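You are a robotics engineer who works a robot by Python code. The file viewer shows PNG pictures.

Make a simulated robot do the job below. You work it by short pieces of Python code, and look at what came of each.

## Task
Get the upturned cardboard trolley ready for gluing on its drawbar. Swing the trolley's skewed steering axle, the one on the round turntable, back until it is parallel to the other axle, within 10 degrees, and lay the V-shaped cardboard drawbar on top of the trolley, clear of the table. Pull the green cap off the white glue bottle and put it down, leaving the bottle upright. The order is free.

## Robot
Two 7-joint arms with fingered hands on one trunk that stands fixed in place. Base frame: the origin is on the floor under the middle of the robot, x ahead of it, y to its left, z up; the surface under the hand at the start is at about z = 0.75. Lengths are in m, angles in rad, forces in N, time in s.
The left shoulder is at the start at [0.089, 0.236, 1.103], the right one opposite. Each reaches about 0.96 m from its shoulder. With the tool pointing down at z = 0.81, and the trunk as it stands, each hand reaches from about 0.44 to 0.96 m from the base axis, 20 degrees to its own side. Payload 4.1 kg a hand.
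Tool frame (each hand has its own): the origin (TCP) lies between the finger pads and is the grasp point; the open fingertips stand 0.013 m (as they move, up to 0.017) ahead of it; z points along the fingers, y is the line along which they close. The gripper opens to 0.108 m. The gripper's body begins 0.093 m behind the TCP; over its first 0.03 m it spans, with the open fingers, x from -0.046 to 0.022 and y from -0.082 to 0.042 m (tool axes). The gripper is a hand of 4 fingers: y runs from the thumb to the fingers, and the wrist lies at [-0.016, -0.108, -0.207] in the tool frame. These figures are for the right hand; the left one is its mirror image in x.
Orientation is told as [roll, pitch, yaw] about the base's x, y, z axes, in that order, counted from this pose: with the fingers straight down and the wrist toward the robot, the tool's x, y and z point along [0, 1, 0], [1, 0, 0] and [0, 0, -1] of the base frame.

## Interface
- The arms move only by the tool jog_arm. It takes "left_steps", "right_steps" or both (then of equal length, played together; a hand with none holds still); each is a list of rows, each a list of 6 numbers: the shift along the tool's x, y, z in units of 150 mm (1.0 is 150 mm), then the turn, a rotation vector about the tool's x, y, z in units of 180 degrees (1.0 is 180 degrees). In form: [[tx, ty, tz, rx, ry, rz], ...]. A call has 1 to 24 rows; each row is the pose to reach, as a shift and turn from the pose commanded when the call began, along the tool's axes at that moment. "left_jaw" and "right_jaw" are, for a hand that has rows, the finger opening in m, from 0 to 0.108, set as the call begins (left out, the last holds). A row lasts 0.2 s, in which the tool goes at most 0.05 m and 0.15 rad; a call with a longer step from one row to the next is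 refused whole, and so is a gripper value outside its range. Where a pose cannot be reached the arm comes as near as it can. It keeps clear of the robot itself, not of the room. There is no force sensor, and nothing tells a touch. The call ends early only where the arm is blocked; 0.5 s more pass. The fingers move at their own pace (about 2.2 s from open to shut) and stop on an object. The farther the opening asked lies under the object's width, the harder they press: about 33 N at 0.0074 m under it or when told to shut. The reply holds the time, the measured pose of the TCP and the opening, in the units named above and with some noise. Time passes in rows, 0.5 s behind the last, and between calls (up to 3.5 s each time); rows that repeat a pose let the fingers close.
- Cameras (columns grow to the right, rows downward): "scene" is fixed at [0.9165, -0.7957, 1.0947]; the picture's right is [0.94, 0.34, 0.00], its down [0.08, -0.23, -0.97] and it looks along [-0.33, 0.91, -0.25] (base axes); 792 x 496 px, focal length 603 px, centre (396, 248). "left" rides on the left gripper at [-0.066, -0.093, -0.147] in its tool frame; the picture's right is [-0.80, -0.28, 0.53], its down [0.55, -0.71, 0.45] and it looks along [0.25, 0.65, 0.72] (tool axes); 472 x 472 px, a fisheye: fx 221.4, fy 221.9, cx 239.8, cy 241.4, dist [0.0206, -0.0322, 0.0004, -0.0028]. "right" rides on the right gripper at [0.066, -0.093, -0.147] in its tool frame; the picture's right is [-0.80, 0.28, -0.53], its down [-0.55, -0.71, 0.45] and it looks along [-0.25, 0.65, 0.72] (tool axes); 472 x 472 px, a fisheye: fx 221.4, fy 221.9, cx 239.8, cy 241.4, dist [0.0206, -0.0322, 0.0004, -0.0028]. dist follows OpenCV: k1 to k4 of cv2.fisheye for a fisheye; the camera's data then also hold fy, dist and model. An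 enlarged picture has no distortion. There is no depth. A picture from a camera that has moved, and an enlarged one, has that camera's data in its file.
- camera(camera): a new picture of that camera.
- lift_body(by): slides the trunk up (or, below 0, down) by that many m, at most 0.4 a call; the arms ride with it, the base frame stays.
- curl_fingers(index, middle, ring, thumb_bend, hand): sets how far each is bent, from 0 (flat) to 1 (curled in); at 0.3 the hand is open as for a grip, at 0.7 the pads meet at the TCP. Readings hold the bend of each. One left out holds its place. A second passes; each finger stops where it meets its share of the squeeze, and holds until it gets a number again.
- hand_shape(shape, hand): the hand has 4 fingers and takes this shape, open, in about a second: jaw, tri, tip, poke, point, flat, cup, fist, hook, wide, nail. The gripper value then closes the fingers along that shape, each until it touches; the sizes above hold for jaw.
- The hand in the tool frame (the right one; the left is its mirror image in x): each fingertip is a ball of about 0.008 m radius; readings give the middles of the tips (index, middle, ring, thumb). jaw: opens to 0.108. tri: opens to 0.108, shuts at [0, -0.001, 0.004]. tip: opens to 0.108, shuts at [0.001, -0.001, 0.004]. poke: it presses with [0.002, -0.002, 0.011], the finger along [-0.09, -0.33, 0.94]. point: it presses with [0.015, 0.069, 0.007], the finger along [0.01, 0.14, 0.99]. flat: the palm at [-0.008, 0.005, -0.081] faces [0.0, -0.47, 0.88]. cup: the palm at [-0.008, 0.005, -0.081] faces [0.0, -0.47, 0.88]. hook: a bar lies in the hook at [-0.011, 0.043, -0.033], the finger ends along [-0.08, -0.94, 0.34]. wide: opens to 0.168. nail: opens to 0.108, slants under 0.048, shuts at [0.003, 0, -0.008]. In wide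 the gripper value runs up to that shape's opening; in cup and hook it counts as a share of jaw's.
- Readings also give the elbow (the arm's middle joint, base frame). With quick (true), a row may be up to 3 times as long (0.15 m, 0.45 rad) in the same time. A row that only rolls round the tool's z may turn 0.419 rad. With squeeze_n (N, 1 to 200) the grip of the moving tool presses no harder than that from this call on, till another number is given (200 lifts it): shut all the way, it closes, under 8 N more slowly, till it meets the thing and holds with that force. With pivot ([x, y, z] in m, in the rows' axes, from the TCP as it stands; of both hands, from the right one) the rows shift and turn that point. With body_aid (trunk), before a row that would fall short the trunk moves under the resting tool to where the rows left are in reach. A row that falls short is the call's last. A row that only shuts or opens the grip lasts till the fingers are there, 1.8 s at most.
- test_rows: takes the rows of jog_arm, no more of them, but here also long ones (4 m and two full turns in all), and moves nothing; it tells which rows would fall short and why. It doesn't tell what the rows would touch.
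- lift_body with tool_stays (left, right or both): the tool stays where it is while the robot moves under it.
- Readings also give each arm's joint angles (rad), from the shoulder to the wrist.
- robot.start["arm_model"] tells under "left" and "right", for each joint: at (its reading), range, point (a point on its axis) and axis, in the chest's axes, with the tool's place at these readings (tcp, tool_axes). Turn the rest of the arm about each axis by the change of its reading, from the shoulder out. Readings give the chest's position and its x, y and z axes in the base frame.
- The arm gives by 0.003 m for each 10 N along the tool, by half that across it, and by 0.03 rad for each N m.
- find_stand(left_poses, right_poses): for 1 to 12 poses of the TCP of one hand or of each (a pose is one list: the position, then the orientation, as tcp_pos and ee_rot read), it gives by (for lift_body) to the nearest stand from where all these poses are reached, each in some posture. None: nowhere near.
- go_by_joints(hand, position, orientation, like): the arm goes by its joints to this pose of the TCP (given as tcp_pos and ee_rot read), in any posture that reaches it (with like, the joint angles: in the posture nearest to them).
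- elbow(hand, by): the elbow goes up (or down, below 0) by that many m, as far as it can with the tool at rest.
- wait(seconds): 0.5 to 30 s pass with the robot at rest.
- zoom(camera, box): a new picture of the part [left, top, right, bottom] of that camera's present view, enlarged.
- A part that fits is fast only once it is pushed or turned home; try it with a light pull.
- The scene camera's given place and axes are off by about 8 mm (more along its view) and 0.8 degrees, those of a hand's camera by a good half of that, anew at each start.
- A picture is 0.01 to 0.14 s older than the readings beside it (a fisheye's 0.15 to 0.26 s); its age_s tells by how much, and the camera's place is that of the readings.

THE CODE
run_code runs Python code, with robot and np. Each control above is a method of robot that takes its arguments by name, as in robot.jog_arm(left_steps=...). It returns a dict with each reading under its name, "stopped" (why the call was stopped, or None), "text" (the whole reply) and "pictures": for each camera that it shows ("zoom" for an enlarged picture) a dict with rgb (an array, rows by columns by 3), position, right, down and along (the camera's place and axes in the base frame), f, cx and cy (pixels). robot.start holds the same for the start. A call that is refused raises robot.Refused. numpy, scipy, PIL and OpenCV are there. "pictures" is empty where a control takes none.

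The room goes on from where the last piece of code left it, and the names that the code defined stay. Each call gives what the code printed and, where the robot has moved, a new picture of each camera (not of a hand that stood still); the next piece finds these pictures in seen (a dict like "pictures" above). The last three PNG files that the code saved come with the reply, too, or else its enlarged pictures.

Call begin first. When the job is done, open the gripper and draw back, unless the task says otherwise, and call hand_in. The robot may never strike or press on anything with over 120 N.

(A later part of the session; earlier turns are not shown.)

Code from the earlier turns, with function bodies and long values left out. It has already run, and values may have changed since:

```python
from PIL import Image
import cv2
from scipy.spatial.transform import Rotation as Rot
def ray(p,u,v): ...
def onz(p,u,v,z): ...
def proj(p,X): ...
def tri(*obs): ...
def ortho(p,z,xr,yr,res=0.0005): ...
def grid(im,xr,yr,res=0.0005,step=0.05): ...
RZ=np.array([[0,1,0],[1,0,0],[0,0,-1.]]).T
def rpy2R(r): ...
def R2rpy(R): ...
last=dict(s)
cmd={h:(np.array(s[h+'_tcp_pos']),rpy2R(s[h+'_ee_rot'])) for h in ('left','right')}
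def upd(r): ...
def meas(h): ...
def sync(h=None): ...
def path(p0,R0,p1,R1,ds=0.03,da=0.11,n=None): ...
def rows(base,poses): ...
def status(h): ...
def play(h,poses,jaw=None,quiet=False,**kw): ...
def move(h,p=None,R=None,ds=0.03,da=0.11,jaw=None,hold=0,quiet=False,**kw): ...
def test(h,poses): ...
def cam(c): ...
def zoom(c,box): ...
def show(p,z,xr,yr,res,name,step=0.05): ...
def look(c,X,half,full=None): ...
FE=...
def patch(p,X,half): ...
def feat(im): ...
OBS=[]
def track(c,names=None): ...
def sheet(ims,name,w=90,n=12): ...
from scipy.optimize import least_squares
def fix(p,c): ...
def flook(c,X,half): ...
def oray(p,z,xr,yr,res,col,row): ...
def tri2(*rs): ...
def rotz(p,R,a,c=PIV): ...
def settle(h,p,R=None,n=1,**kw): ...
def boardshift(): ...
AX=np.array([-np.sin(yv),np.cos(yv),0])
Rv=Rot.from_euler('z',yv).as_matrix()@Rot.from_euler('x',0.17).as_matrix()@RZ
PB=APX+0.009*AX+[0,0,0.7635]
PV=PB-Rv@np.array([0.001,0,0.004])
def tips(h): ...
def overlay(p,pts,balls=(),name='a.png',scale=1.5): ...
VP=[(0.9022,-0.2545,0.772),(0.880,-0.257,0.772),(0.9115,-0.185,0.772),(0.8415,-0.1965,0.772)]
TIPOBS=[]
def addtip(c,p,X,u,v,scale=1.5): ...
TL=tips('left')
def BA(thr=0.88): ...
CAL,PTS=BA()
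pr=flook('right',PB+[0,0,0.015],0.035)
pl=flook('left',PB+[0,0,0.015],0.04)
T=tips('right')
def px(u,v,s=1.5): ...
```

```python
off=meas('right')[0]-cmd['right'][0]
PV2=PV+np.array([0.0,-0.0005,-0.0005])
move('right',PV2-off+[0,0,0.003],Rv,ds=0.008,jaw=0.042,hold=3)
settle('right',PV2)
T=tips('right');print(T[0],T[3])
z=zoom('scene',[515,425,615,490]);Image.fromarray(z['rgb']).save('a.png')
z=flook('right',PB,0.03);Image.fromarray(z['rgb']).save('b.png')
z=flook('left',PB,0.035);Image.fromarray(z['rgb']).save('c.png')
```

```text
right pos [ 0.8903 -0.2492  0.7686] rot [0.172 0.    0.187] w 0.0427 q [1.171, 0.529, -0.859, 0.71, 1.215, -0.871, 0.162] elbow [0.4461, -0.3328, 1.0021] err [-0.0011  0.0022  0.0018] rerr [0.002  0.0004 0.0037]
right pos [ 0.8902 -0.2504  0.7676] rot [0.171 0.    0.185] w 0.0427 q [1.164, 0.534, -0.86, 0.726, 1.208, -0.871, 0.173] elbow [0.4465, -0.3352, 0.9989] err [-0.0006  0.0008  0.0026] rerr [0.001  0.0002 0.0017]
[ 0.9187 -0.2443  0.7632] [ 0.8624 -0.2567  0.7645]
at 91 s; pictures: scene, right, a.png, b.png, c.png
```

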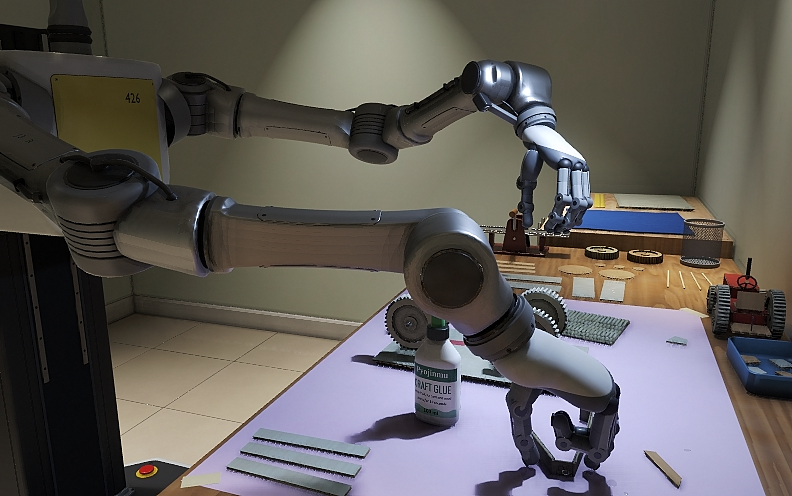

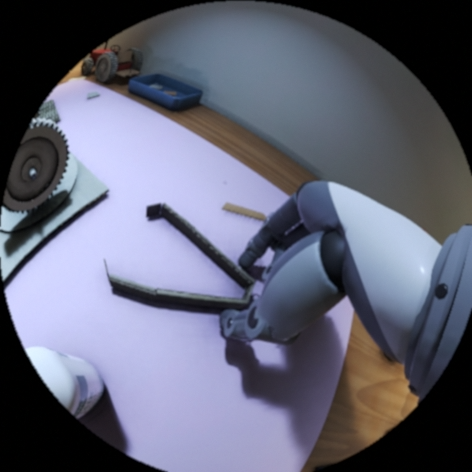

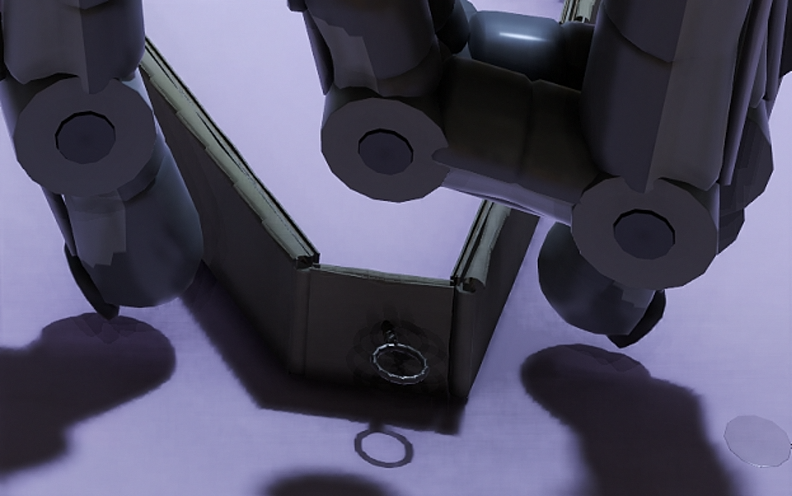

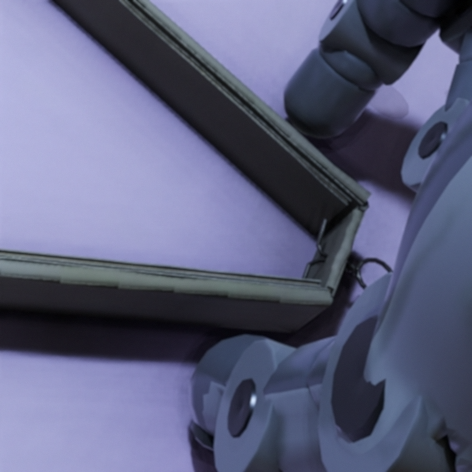

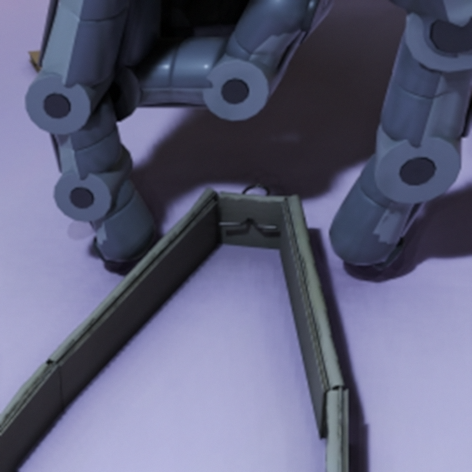

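```python
move('right',cmd['right'][0]+0.002*AX,hold=1)
move('right',jaw=0.0,hold=7,squeeze_n=5)
print(last['right_fingertips'])
z=flook('right',PB+0.04*AX,0.06);Image.fromarray(z['rgb']).save('a.png'); VG=z
PG=meas('right')
move('right',cmd['right'][0]+[0,0,0.018],ds=0.005,hold=3)
print(last['right_fingertips'])
z=zoom('scene',[490,370,630,490]);Image.fromarray(z['rgb']).save('b.png')
z=flook('right',PB+0.04*AX+[0,0,0.018],0.06);Image.fromarray(z['rgb']).save('c.png')
```

```text
right pos [ 0.8888 -0.2469  0.768 ] rot [0.171 0.001 0.187] w 0.0427 q [1.162, 0.534, -0.86, 0.733, 1.203, -0.873, 0.182] elbow [0.4465, -0.3352, 0.9989] err [-0.0016  0.0023  0.003 ] rerr [0.0008 0.0012 0.0037]
right pos [ 0.8888 -0.2471  0.7679] rot [0.172 0.    0.187] w 0.0222 q [1.162, 0.534, -0.86, 0.733, 1.203, -0.873, 0.182] elbow [0.4465, -0.3352, 0.9989] err [-0.0016  0.0021  0.0029] rerr [0.002  0.0004 0.0037]
[[0.001, 0.0154, 0.0035], [-0.0091, -0.0045, -0.058], [-0.0271, -0.0073, -0.0654], [-0.0013, -0.0216, 0.0024]]
right pos [ 0.888  -0.2459  0.7842] rot [0.172 0.    0.187] w 0.0199 q [1.168, 0.557, -0.853, 0.78, 1.19, -0.902, 0.211] elbow [0.4434, -0.3445, 1.0049] err [-0.0024  0.0033  0.0012] rerr [0.002  0.0004 0.0037]
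[[0.0006, 0.0156, 0.005], [-0.0093, -0.0031, -0.0609], [-0.0275, -0.0057, -0.0689], [-0.0013, -0.0216, 0.0024]]
at 97 s; pictures: scene, right, a.png, b.png, c.png
```

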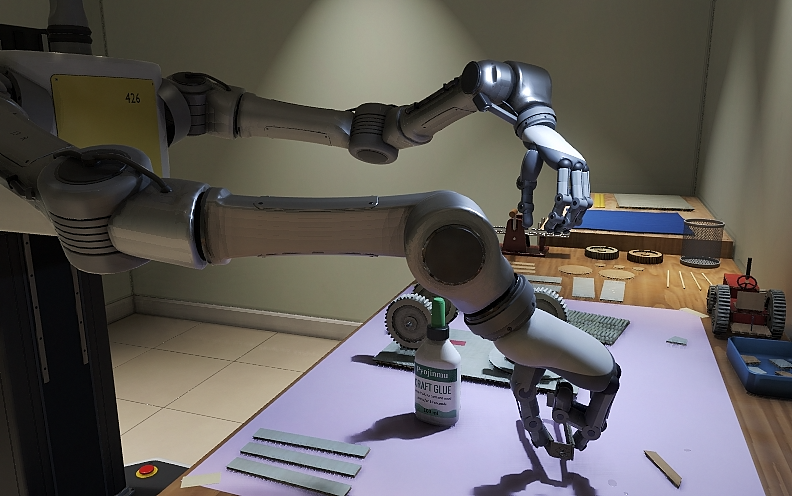

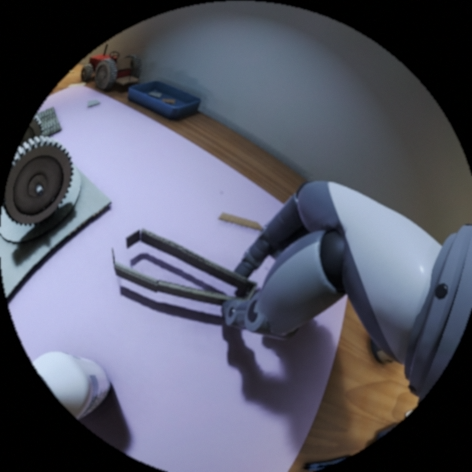

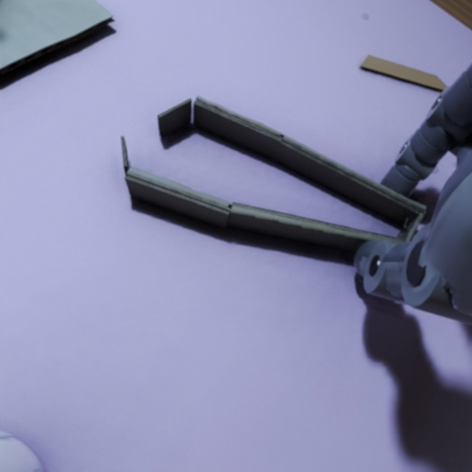

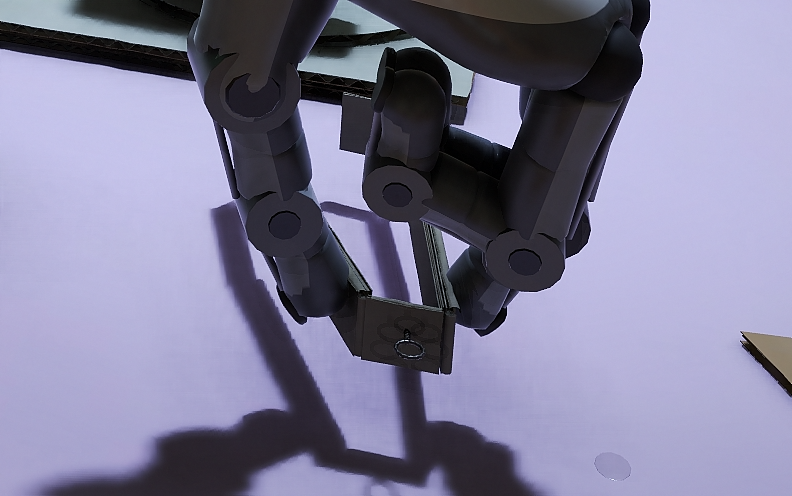

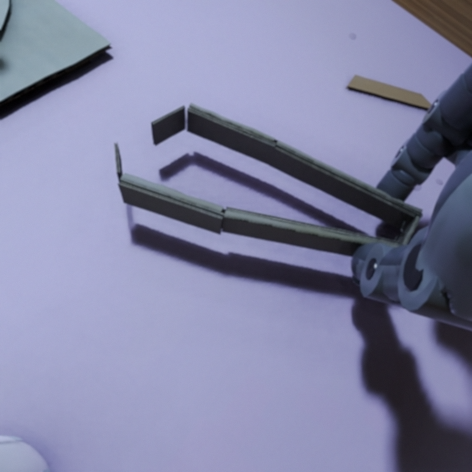

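```python
move('right',cmd['right'][0]-[0,0,0.0175],ds=0.005,hold=2)
print(last['right_fingertips'])
move('right',jaw=0.042,hold=6)
upd(robot.wait(seconds=1.0))
print(last['right_fingertips'])
z=flook('right',PB+0.04*AX,0.06);Image.fromarray(z['rgb']).save('a.png')
D3=flook('left',(0.87,-0.205,0.76),0.07); show(D3,0.771,(0.80,0.93),(-0.29,-0.12),0.0002,'b.png',0.02)
```

```text
right pos [ 0.8884 -0.2477  0.7679] rot [0.172 0.    0.187] w 0.0202 q [1.159, 0.534, -0.852, 0.737, 1.196, -0.876, 0.182] elbow [0.445, -0.3377, 0.9982] err [-0.002   0.0015  0.0024] rerr [0.002  0.0004 0.0037]
[[0.0006, 0.0156, 0.005], [-0.0093, -0.0031, -0.0609], [-0.0275, -0.0057, -0.0689], [-0.0013, -0.0216, 0.0024]]
right pos [ 0.8883 -0.2476  0.7679] rot [0.172 0.    0.187] w 0.0429 q [1.159, 0.534, -0.852, 0.737, 1.196, -0.876, 0.182] elbow [0.445, -0.3377, 0.9982] err [-0.0021  0.0016  0.0024] rerr [0.002  0.0004 0.0037]
[[0.0, 0.0288, 0.0041], [-0.0106, -0.0047, -0.052], [-0.027, -0.0076, -0.0596], [-0.0015, -0.03, 0.0031]]
at 102 s; pictures: scene, right, a.png, b.png
```

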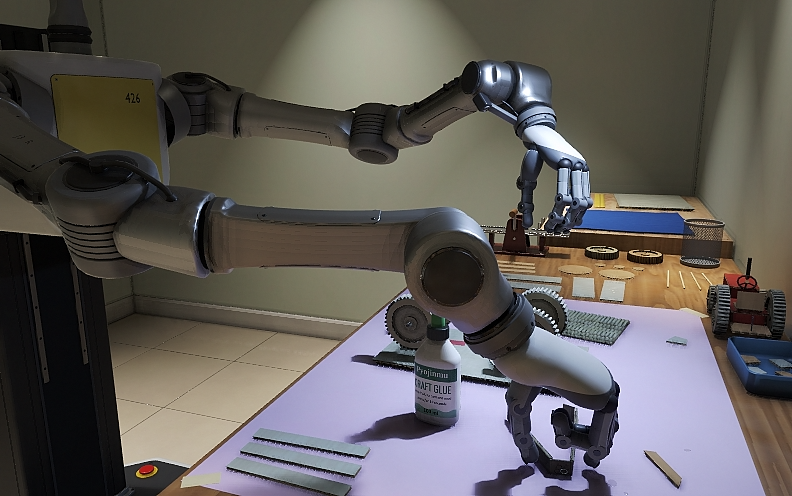

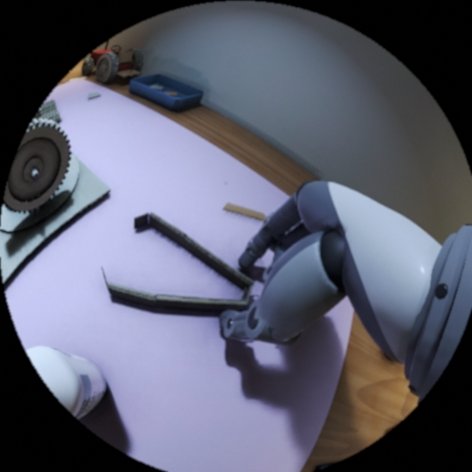

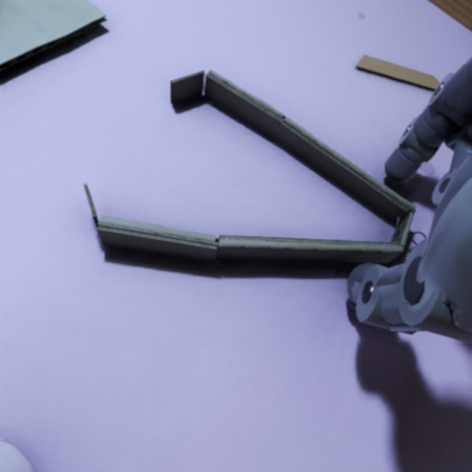

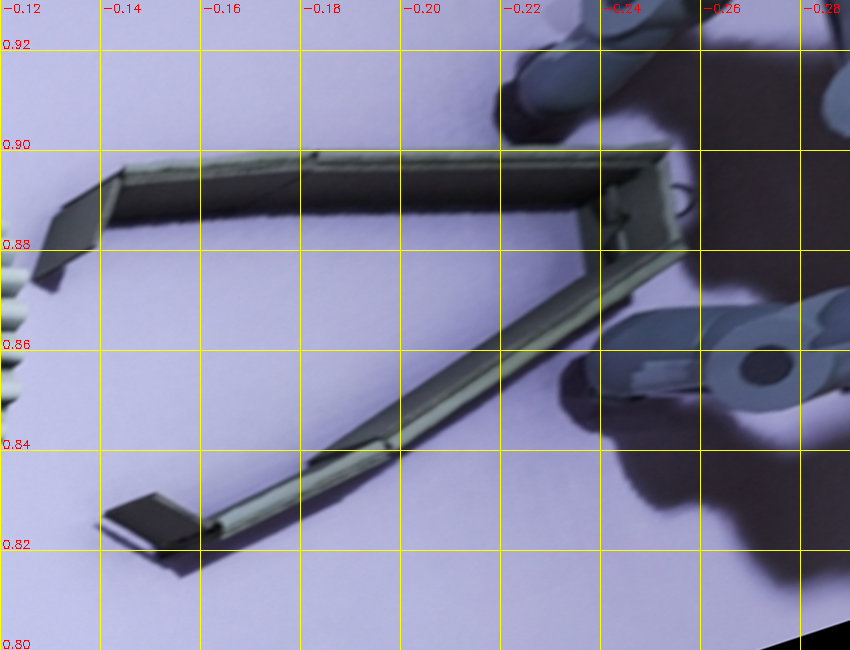

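```python
move('right',jaw=0.0,hold=8,squeeze_n=3)
print(last['right_fingertips'])
PG=meas('right')
move('right',cmd['right'][0]+[0,0,0.02],ds=0.005,hold=3)
print(last['right_fingertips'])
z=zoom('scene',[490,370,630,490]);Image.fromarray(z['rgb']).save('a.png')
gd=(0.789,(0.80,0.93),(-0.29,-0.12),0.0002)
D4=flook('right',(0.865,-0.20,0.785),0.065); show(D4,*gd,'b.png',0.02)
D5=flook('left',(0.865,-0.20,0.785),0.065); show(D5,*gd,'c.png',0.02)
```

```text
right pos [ 0.8883 -0.2476  0.7679] rot [0.172 0.    0.187] w 0.0201 q [1.159, 0.534, -0.852, 0.737, 1.196, -0.876, 0.182] elbow [0.445, -0.3377, 0.9982] err [-0.0021  0.0016  0.0024] rerr [0.002  0.0004 0.0037]
[[0.0003, 0.0151, 0.004], [-0.0099, -0.004, -0.0568], [-0.0273, -0.0077, -0.0657], [-0.001, -0.0209, 0.0029]]
right pos [ 0.8889 -0.2477  0.7877] rot [0.172 0.    0.187] w 0.0199 q [1.168, 0.559, -0.845, 0.787, 1.183, -0.911, 0.215] elbow [0.4446, -0.3472, 1.0059] err [-0.0015  0.0015  0.0022] rerr [0.002  0.0004 0.0037]
[[0.0004, 0.0161, 0.0042], [-0.0099, -0.004, -0.0568], [-0.0273, -0.0077, -0.0657], [-0.001, -0.0209, 0.0029]]
at 107 s; pictures: scene, right, a.png, b.png, c.png
```

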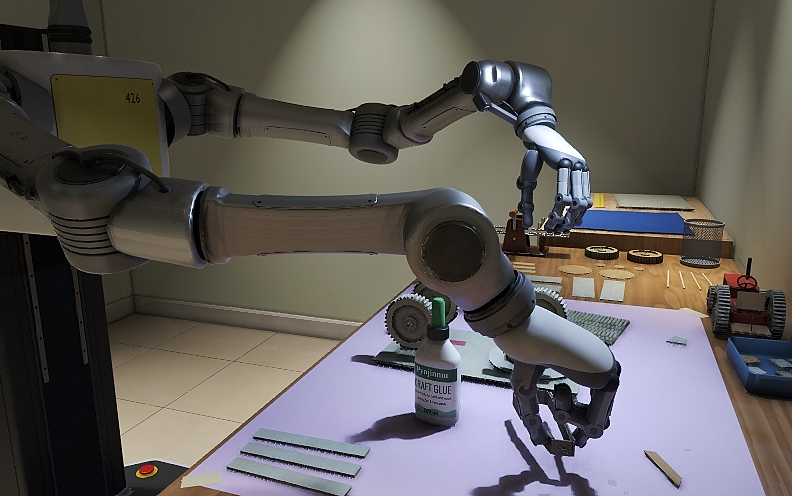

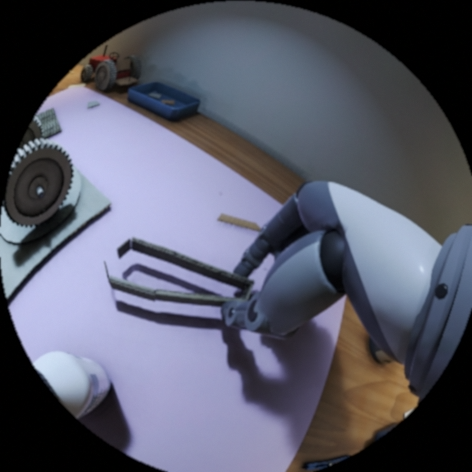

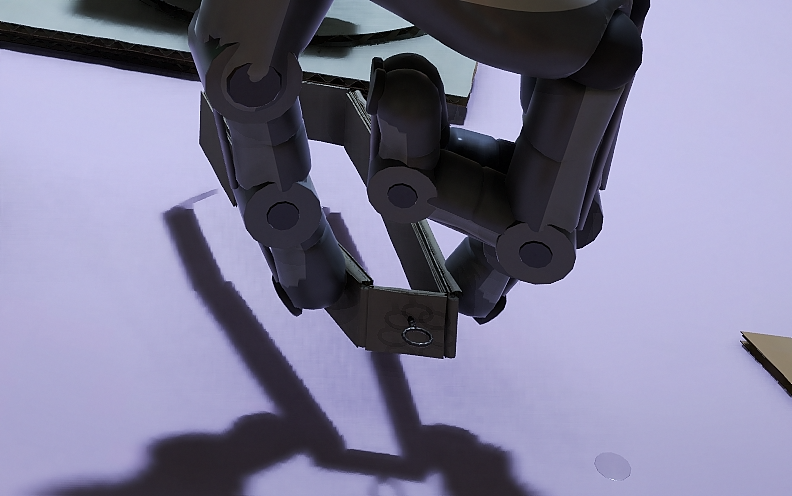

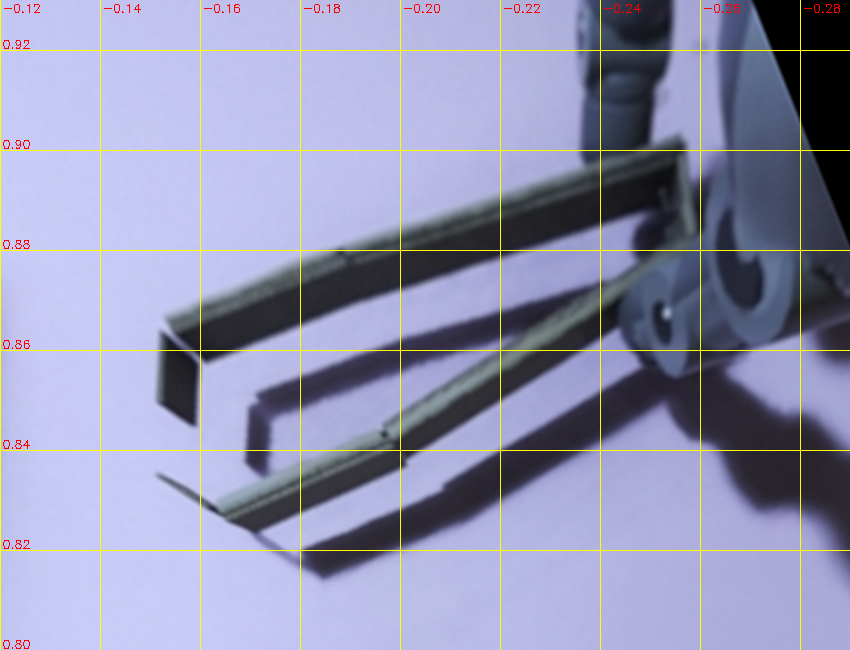

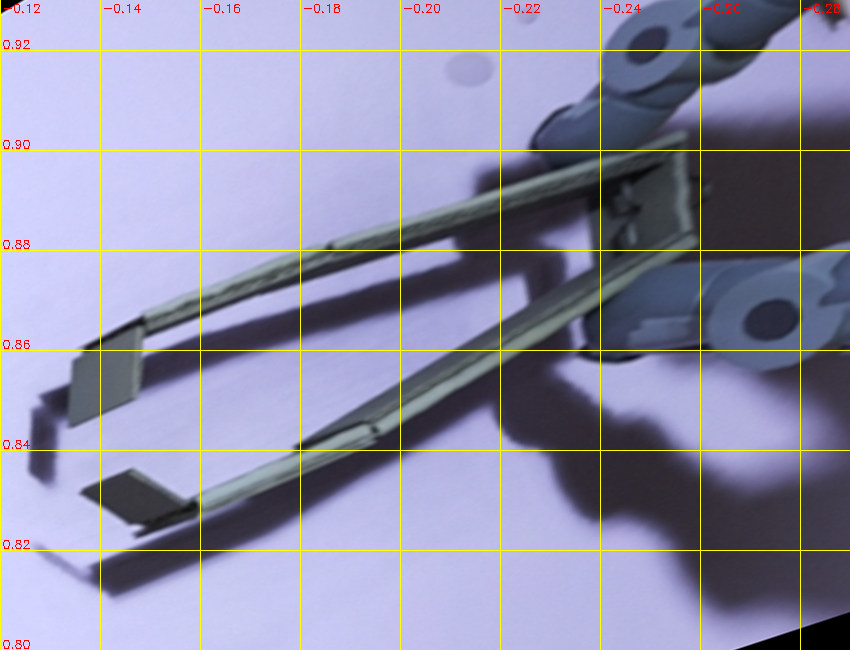

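```python
move('left',[0.84,0.19,0.90],rpy2R([0,0,-0.95]),ds=0.025)
O=np.array([0.6735,-0.0066,0]); yb=np.radians(-3.1)
U=np.array([np.cos(yb),np.sin(yb),0]); V=np.array([-np.sin(yb),np.cos(yb),0])
def B(u,v,z): return O+u*U+v*V+np.array([0,0,z])
def Rplace(dyaw): return Rot.from_euler('z',yb+dyaw).as_matrix()@Rot.from_euler('x',0.17).as_matrix()@RZ
Rp=Rplace(np.radians(-5))
p0=cmd['right'][0]
ps=path(p0,Rv,np.array([p0[0],p0[1],0.915]),Rv,ds=0.015)
ps+=path(ps[-1][0],Rv,np.array([0.84,-0.10,0.915]),Rp,ds=0.02)
ps+=path(ps[-1][0],Rp,B(0.078,-0.076,0.915),Rp,ds=0.02)
print(len(ps))
test('right',ps[::2]+[(B(0.078,-0.076,0.85),Rp),(B(0.078,-0.076,0.775),Rp)])
play('right',ps)
move('right',B(0.078,-0.076,0.885),Rp,ds=0.01,hold=2)
print(last['right_fingertips'])
gd=(0.889,(0.66,0.83),(-0.11,0.06),0.00025)
D4=flook('right',B(0.07,-0.02,0.88),0.075); show(D4,*gd,'b.png',0.02)
D5=flook('left',B(0.07,-0.02,0.88),0.075); show(D5,*gd,'c.png',0.02)
z=zoom('scene',[380,220,600,400]);Image.fromarray(z['rgb']).save('a.png')
```

```text
left pos [0.8403 0.1906 0.9006] rot [-0.001 -0.003 -0.954] w 0.0342 q [1.271, 0.623, -0.73, 0.974, 1.454, -1.251, -0.487] elbow [0.4527, 0.3557, 1.0559] err [0.0003 0.0006 0.0006] rerr [-0.003  -0.0009 -0.004 ]
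22
every row is in reach
right fingertips at the last pose, as now bent (base frame): [[0.762, -0.086, 0.773], [0.74, -0.104, 0.832], [0.734, -0.122, 0.838], [0.725, -0.083, 0.774]]
right pos [ 0.7451 -0.0851  0.9168] rot [ 0.172  0.004 -0.141] w 0.02 q [1.157, 0.667, -0.923, 1.74, 0.756, -1.494, 1.347] elbow [0.4309, -0.381, 1.0156] err [-0.0022  0.0016  0.0018] rerr [0.0025 0.0037 0.0004]
right pos [ 0.7463 -0.0848  0.8872] rot [ 0.172  0.004 -0.141] w 0.02 q [1.114, 0.653, -0.944, 1.728, 0.709, -1.456, 1.353] elbow [0.4297, -0.3843, 0.9958] err [-0.001   0.0019  0.0022] rerr [0.0025 0.0037 0.0004]
[[0.0004, 0.0161, 0.0042], [-0.0099, -0.004, -0.0568], [-0.0273, -0.0077, -0.0657], [-0.001, -0.0209, 0.0029]]
at 115 s; pictures: scene, right, left, b.png, c.png, a.png
```

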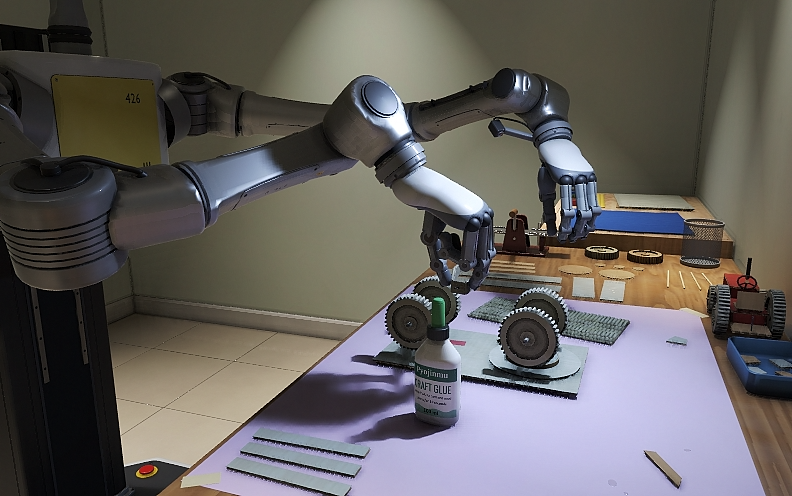

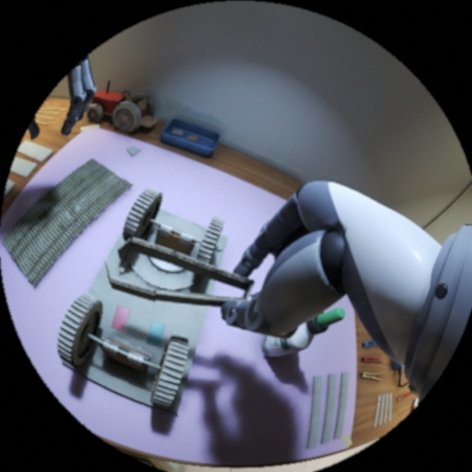

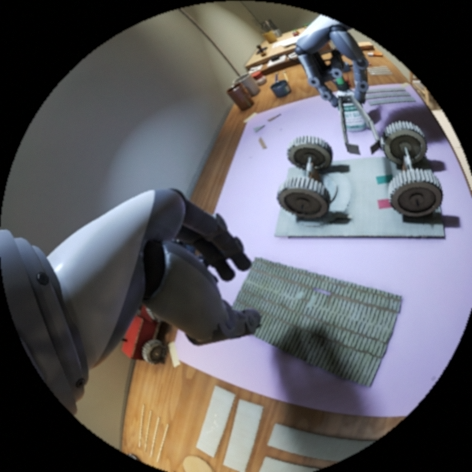

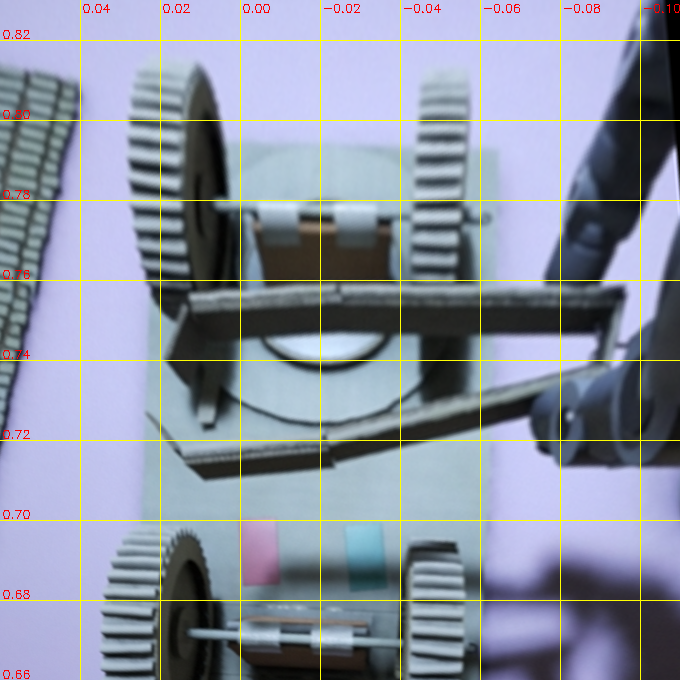

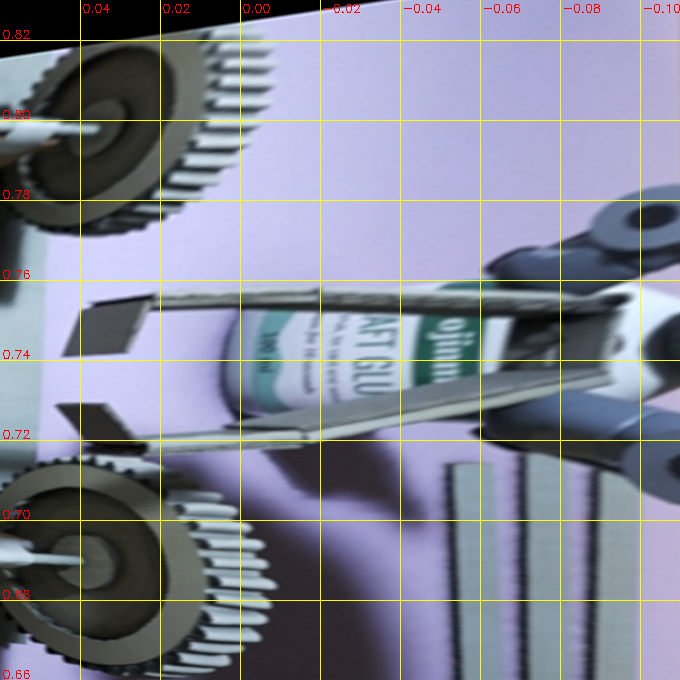

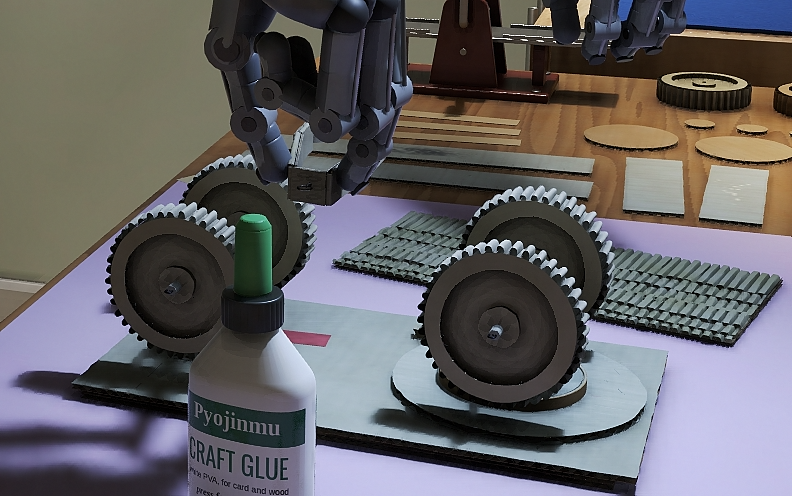

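```python
off=meas('right')[0]-cmd['right'][0]
move('right',B(0.078,-0.076,0.835)-off,Rp,ds=0.008,hold=1)
z=flook('left',B(0.07,-0.03,0.82),0.08);Image.fromarray(z['rgb']).save('a.png')
move('right',B(0.077,-0.076,0.787)-off,Rp,ds=0.006,hold=2)
print(last['right_fingertips'])
z=flook('left',B(0.07,-0.03,0.79),0.07);Image.fromarray(z['rgb']).save('b.png')
z=flook('right',B(0.07,-0.03,0.78),0.07);Image.fromarray(z['rgb']).save('c.png')
boardshift();
```

```text
right pos [ 0.7476 -0.0867  0.8349] rot [ 0.172  0.004 -0.139] w 0.02 q [1.047, 0.637, -0.99, 1.695, 0.637, -1.375, 1.363] elbow [0.4158, -0.3838, 0.9701] err [-0.0007  0.0019  0.0021] rerr [0.0025 0.0037 0.0024]
right pos [ 0.7461 -0.0853  0.7866] rot [ 0.172  0.004 -0.139] w 0.02 q [0.983, 0.607, -1.019, 1.649, 0.564, -1.307, 1.368] elbow [0.4066, -0.3806, 0.9456] err [-0.0012  0.0033  0.0018] rerr [0.0025 0.0037 0.0024]
[[0.0004, 0.0161, 0.0042], [-0.0099, -0.004, -0.0568], [-0.0273, -0.0077, -0.0657], [-0.001, -0.0209, 0.0029]]
px shifts (0.4 mm/px) corner, far corner, fixed hub, bottle: [(2, -3, 0.99), (-2, 0, 0.76), (1, -1, 0.62), (0, 0, 0.6)]
at 119 s; pictures: scene, right, a.png, b.png, c.png
```

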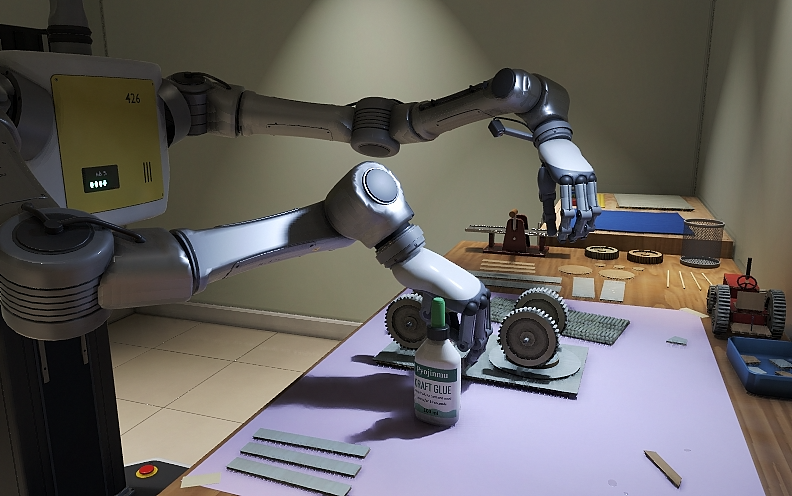

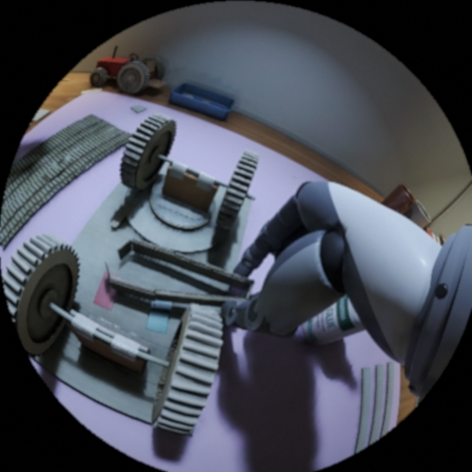

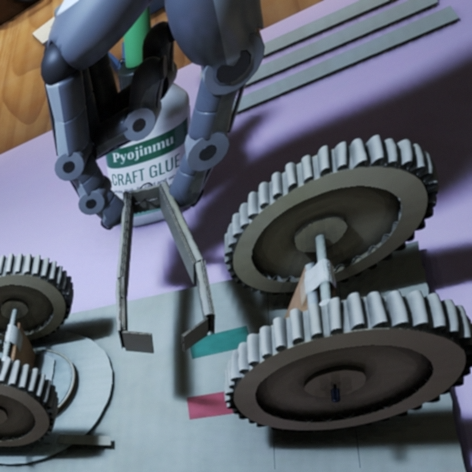

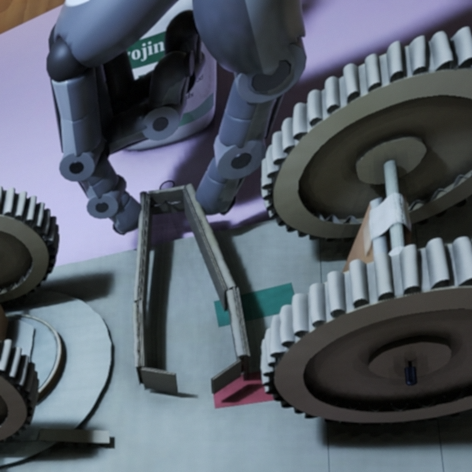

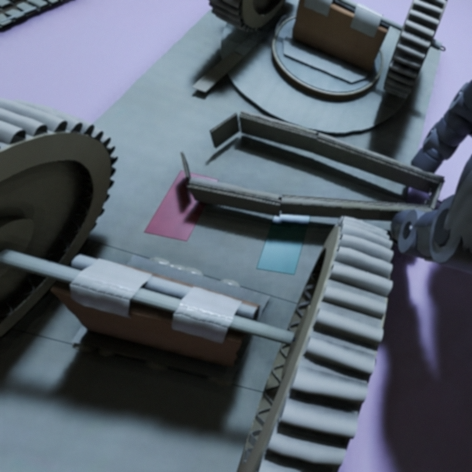

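```python
off=meas('right')[0]-cmd['right'][0]
move('right',B(0.076,-0.076,0.781)-off,Rp,ds=0.004,quiet=True)
Rp2=Rplace(np.radians(-1.5))
move('right',B(0.063,-0.076,0.780)-off,Rp2,ds=0.004,hold=2)
z=flook('left',B(0.06,-0.03,0.78),0.06);Image.fromarray(z['rgb']).save('a.png')
off=meas('right')[0]-cmd['right'][0]
move('right',B(0.063,-0.076,0.7745)-off,Rp2,ds=0.002,hold=2)
print(last['right_fingertips'])
z=flook('left',B(0.06,-0.03,0.78),0.06);Image.fromarray(z['rgb']).save('b.png')
z=flook('right',B(0.06,-0.03,0.77),0.06);Image.fromarray(z['rgb']).save('c.png')
boardshift();
```

```text
right pos [ 0.7323 -0.0867  0.7799] rot [ 0.171  0.003 -0.083] w 0.02 q [0.965, 0.639, -1.035, 1.7, 0.574, -1.278, 1.344] elbow [0.4016, -0.3916, 0.945] err [-0.0012  0.0025  0.0017] rerr [ 0.0012  0.0029 -0.0027]
right pos [ 0.7314 -0.0872  0.776 ] rot [ 0.171  0.003 -0.083] w 0.0199 q [0.958, 0.634, -1.038, 1.691, 0.565, -1.269, 1.344] elbow [0.3998, -0.3918, 0.9384] err [-0.002   0.0012  0.0032] rerr [ 0.0012  0.0029 -0.0027]
[[0.0004, 0.0161, 0.0042], [-0.0099, -0.004, -0.0568], [-0.0273, -0.0077, -0.0657], [-0.001, -0.0209, 0.0029]]
px shifts (0.4 mm/px) corner, far corner, fixed hub, bottle: [(2, -3, 0.99), (-2, 0, 0.77), (30, -2, 0.18), (0, 0, 0.77)]
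at 123 s; pictures: scene, right, a.png, b.png, c.png
```

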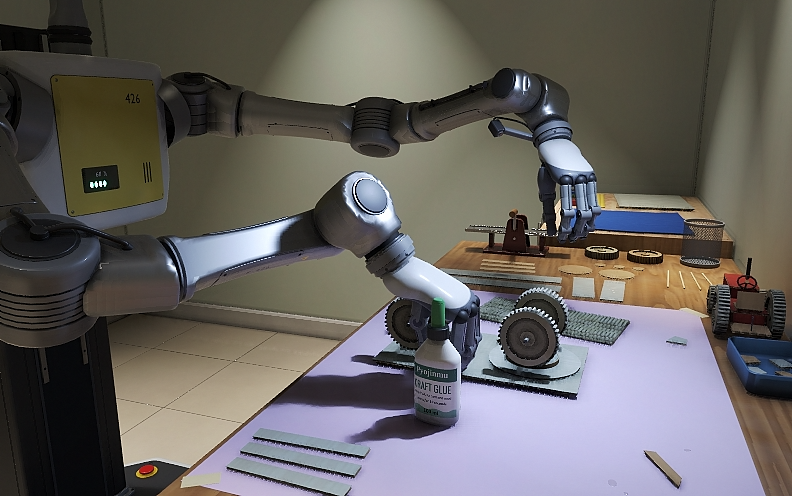

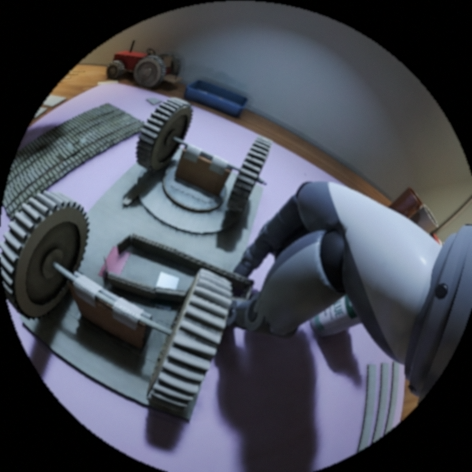

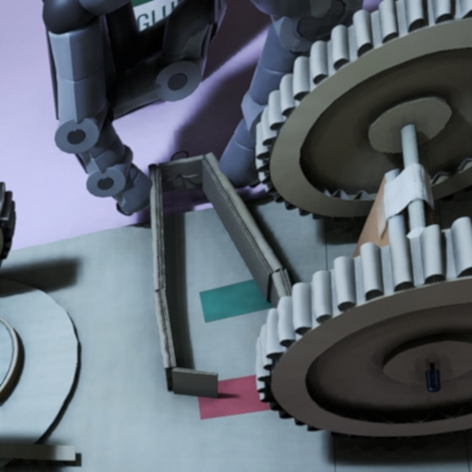

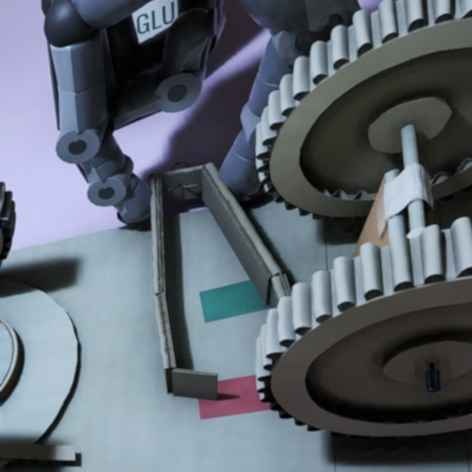

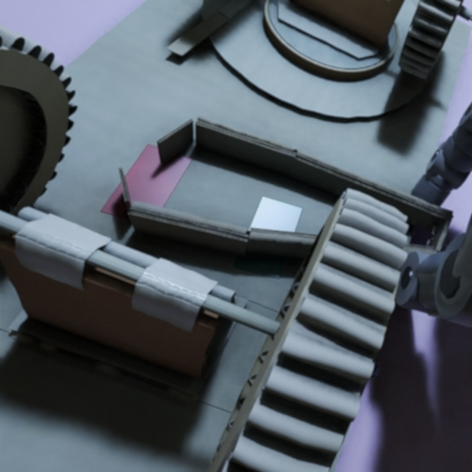

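```python
move('right',cmd['right'][0]+0.003*V+[0,0,-0.0015],ds=0.002,hold=2)
move('right',jaw=0.04,hold=6)
print(last['right_fingertips'])
z=flook('left',B(0.06,-0.03,0.78),0.06);Image.fromarray(z['rgb']).save('b.png')
z=flook('right',B(0.06,-0.03,0.77),0.06);Image.fromarray(z['rgb']).save('c.png')
boardshift();
```

```text
right pos [ 0.7323 -0.0844  0.7744] rot [ 0.171  0.003 -0.083] w 0.02 q [0.962, 0.627, -1.04, 1.686, 0.564, -1.271, 1.344] elbow [0.3997, -0.3886, 0.9417] err [-0.0013  0.001   0.0031] rerr [ 0.0012  0.0029 -0.0027]
right pos [ 0.7335 -0.0824  0.774 ] rot [ 0.171  0.003 -0.083] w 0.0383 q [0.96, 0.625, -1.04, 1.686, 0.562, -1.271, 1.346] elbow [0.404, -0.3863, 0.939] err [-0.0001  0.003   0.0027] rerr [ 0.0012  0.0029 -0.0027]
[[0.0004, 0.0281, 0.0046], [-0.0094, -0.0038, -0.0515], [-0.0269, -0.0083, -0.0598], [-0.0023, -0.0279, 0.0027]]
px shifts (0.4 mm/px) corner, far corner, fixed hub, bottle: [(2, -3, 0.99), (-2, 0, 0.76), (30, -5, 0.15), (0, 0, 0.78)]
at 126 s; pictures: scene, right, b.png, c.png
```

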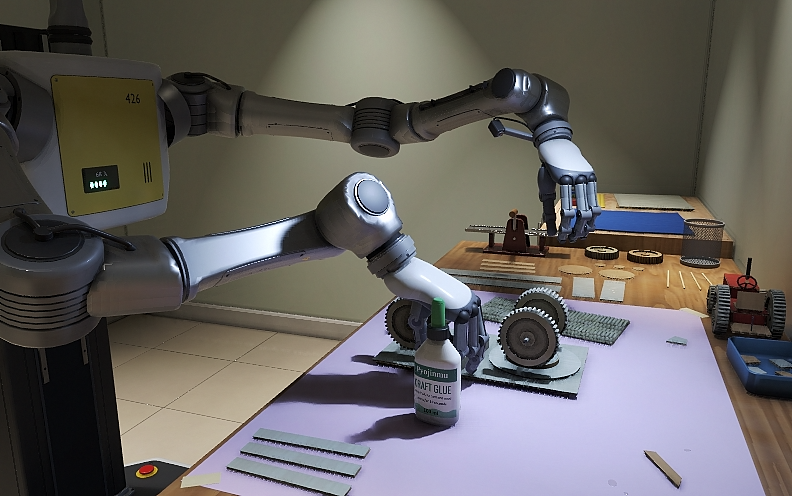

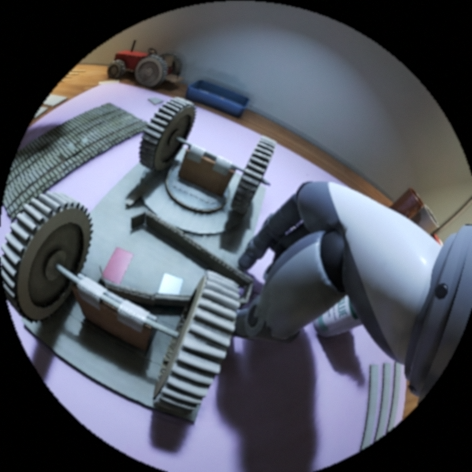

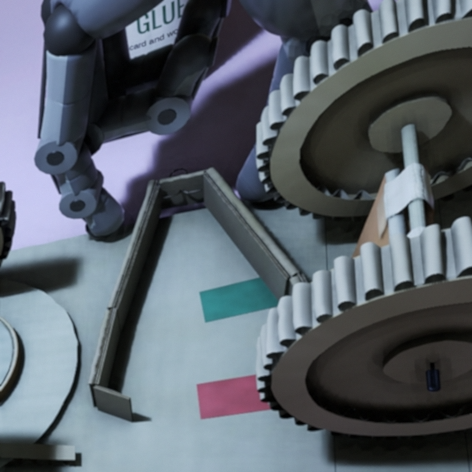

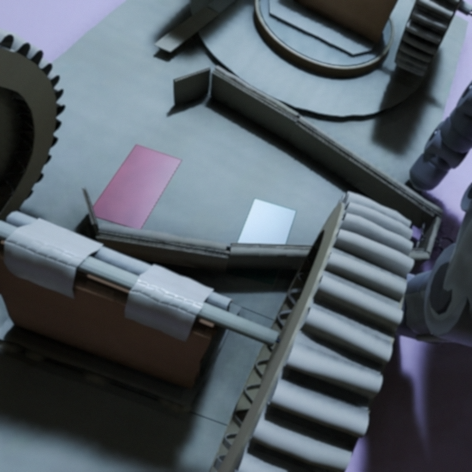

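```python
move('right',cmd['right'][0]-0.005*V+[0,0,0.006],ds=0.004,quiet=True)
move('right',cmd['right'][0]+[0,0,0.06],ds=0.01,quiet=True)
move('right',cmd['right'][0]+[0,0,0.13],ds=0.025,quiet=True)
move('right',[0.78,-0.32,0.97],rpy2R([0,0,0.1]),hold=1)
move('left',[0.80,0.055,0.95],rpy2R([-0.15,0.2,0.2]),hold=3)
A6=flook('left',(0.76,-0.01,0.78),0.14);show(A6,0.775,(0.6,0.92),(-0.13,0.11),0.0003,'a.png')
z=boardshift();Image.fromarray(z['rgb']).save('b.png')
```

```text
right pos [ 0.7779 -0.3176  0.9715] rot [0.005 0.002 0.102] w 0.0382 q [1.164, 1.03, -0.82, 1.583, 1.103, -1.302, 0.649] elbow [0.3774, -0.4917, 1.0771] err [-0.0021  0.0024  0.0015] rerr [0.0048 0.0025 0.002 ]
left pos [0.7994 0.0538 0.951 ] rot [-0.149  0.2    0.204] w 0.0342 q [1.374, 0.492, -0.909, 1.276, 0.979, -1.543, 1.199] elbow [0.4689, 0.2992, 1.071] err [-0.0006 -0.0012  0.001 ] rerr [0.001  0.0002 0.0038]
px shifts (0.4 mm/px) corner, far corner, fixed hub, bottle: [(2, -3, 0.99), (-2, 0, 0.76), (1, -1, 0.72), (0, 0, 0.76)]
at 136 s; pictures: scene, right, left, a.png, b.png
```

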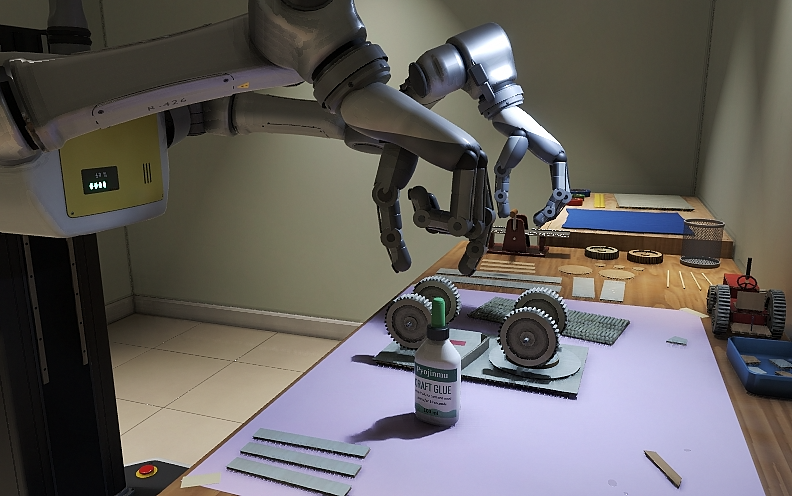

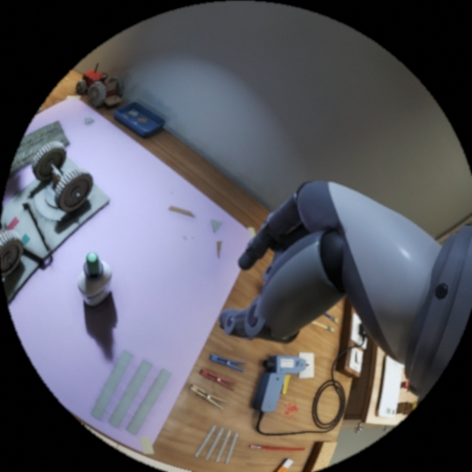

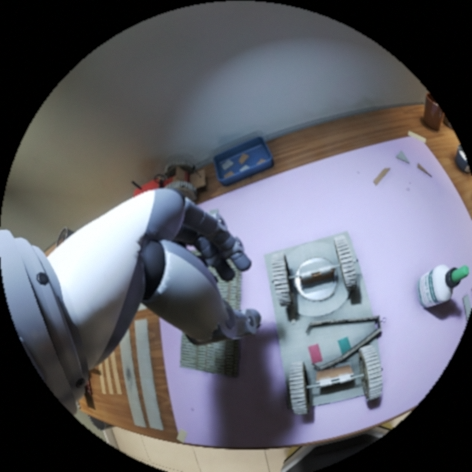

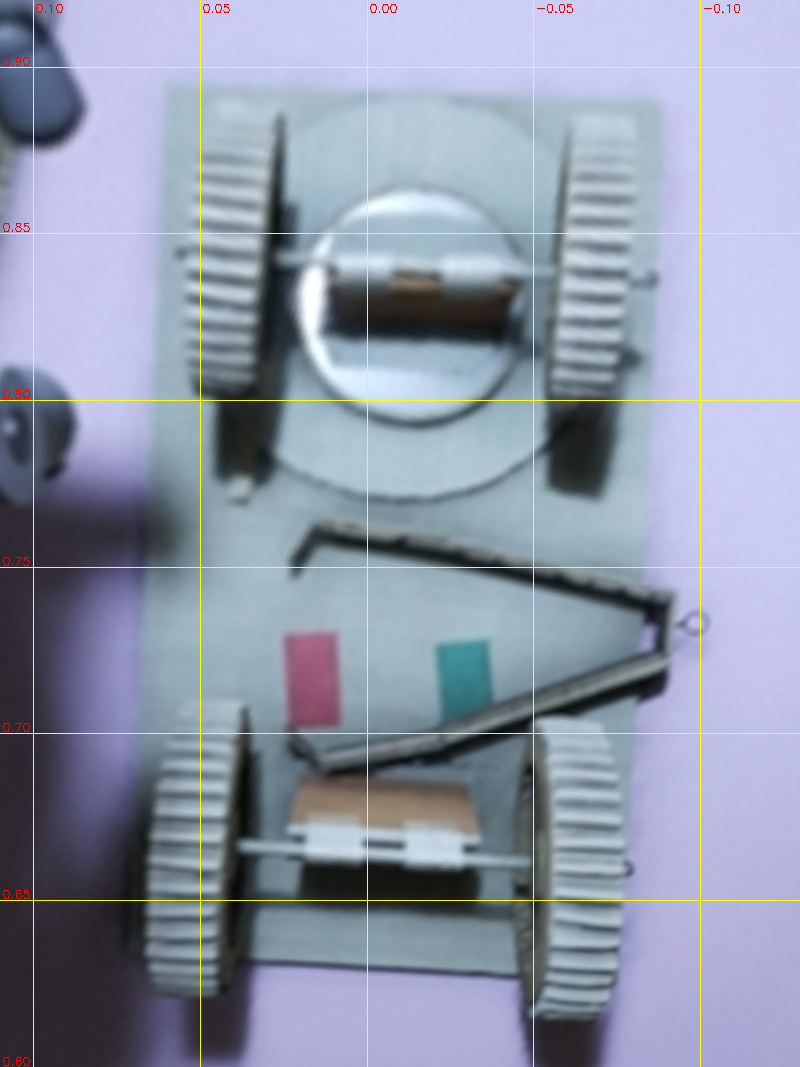

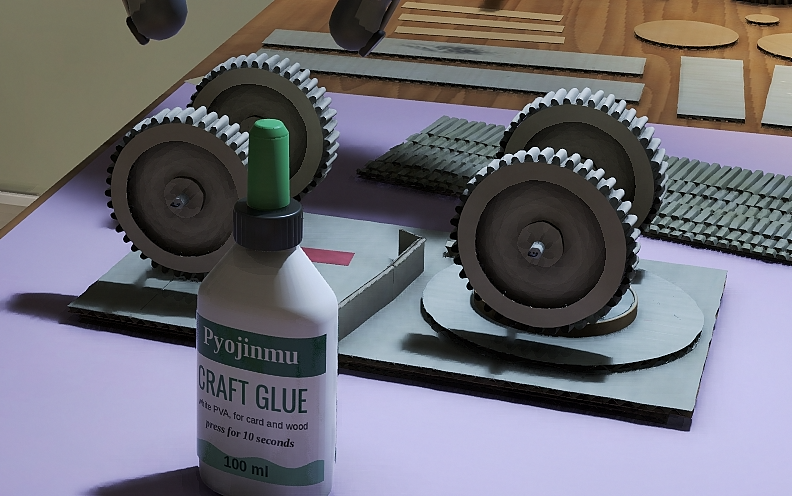

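```python
E1=flook('right',(0.745,-0.193,0.83),0.045); E2=flook('left',(0.745,-0.193,0.83),0.065)
Image.fromarray(cv2.resize(E1['rgb'],None,fx=1.5,fy=1.5,interpolation=cv2.INTER_CUBIC)).save('a.png')
Image.fromarray(cv2.resize(E2['rgb'],None,fx=1.5,fy=1.5,interpolation=cv2.INTER_CUBIC)).save('b.png')
E3=flook('right',B(0.06,-0.07,0.77),0.035); show(E3,0.777,(0.69,0.78),(-0.12,-0.03),0.00015,'c.png',0.01)
print(E1['position'],E2['position'])
```

```text
[ 0.684  -0.2626  1.1203] [0.7528 0.0006 1.1237]
at 136 s; pictures: a.png, b.png, c.png
```

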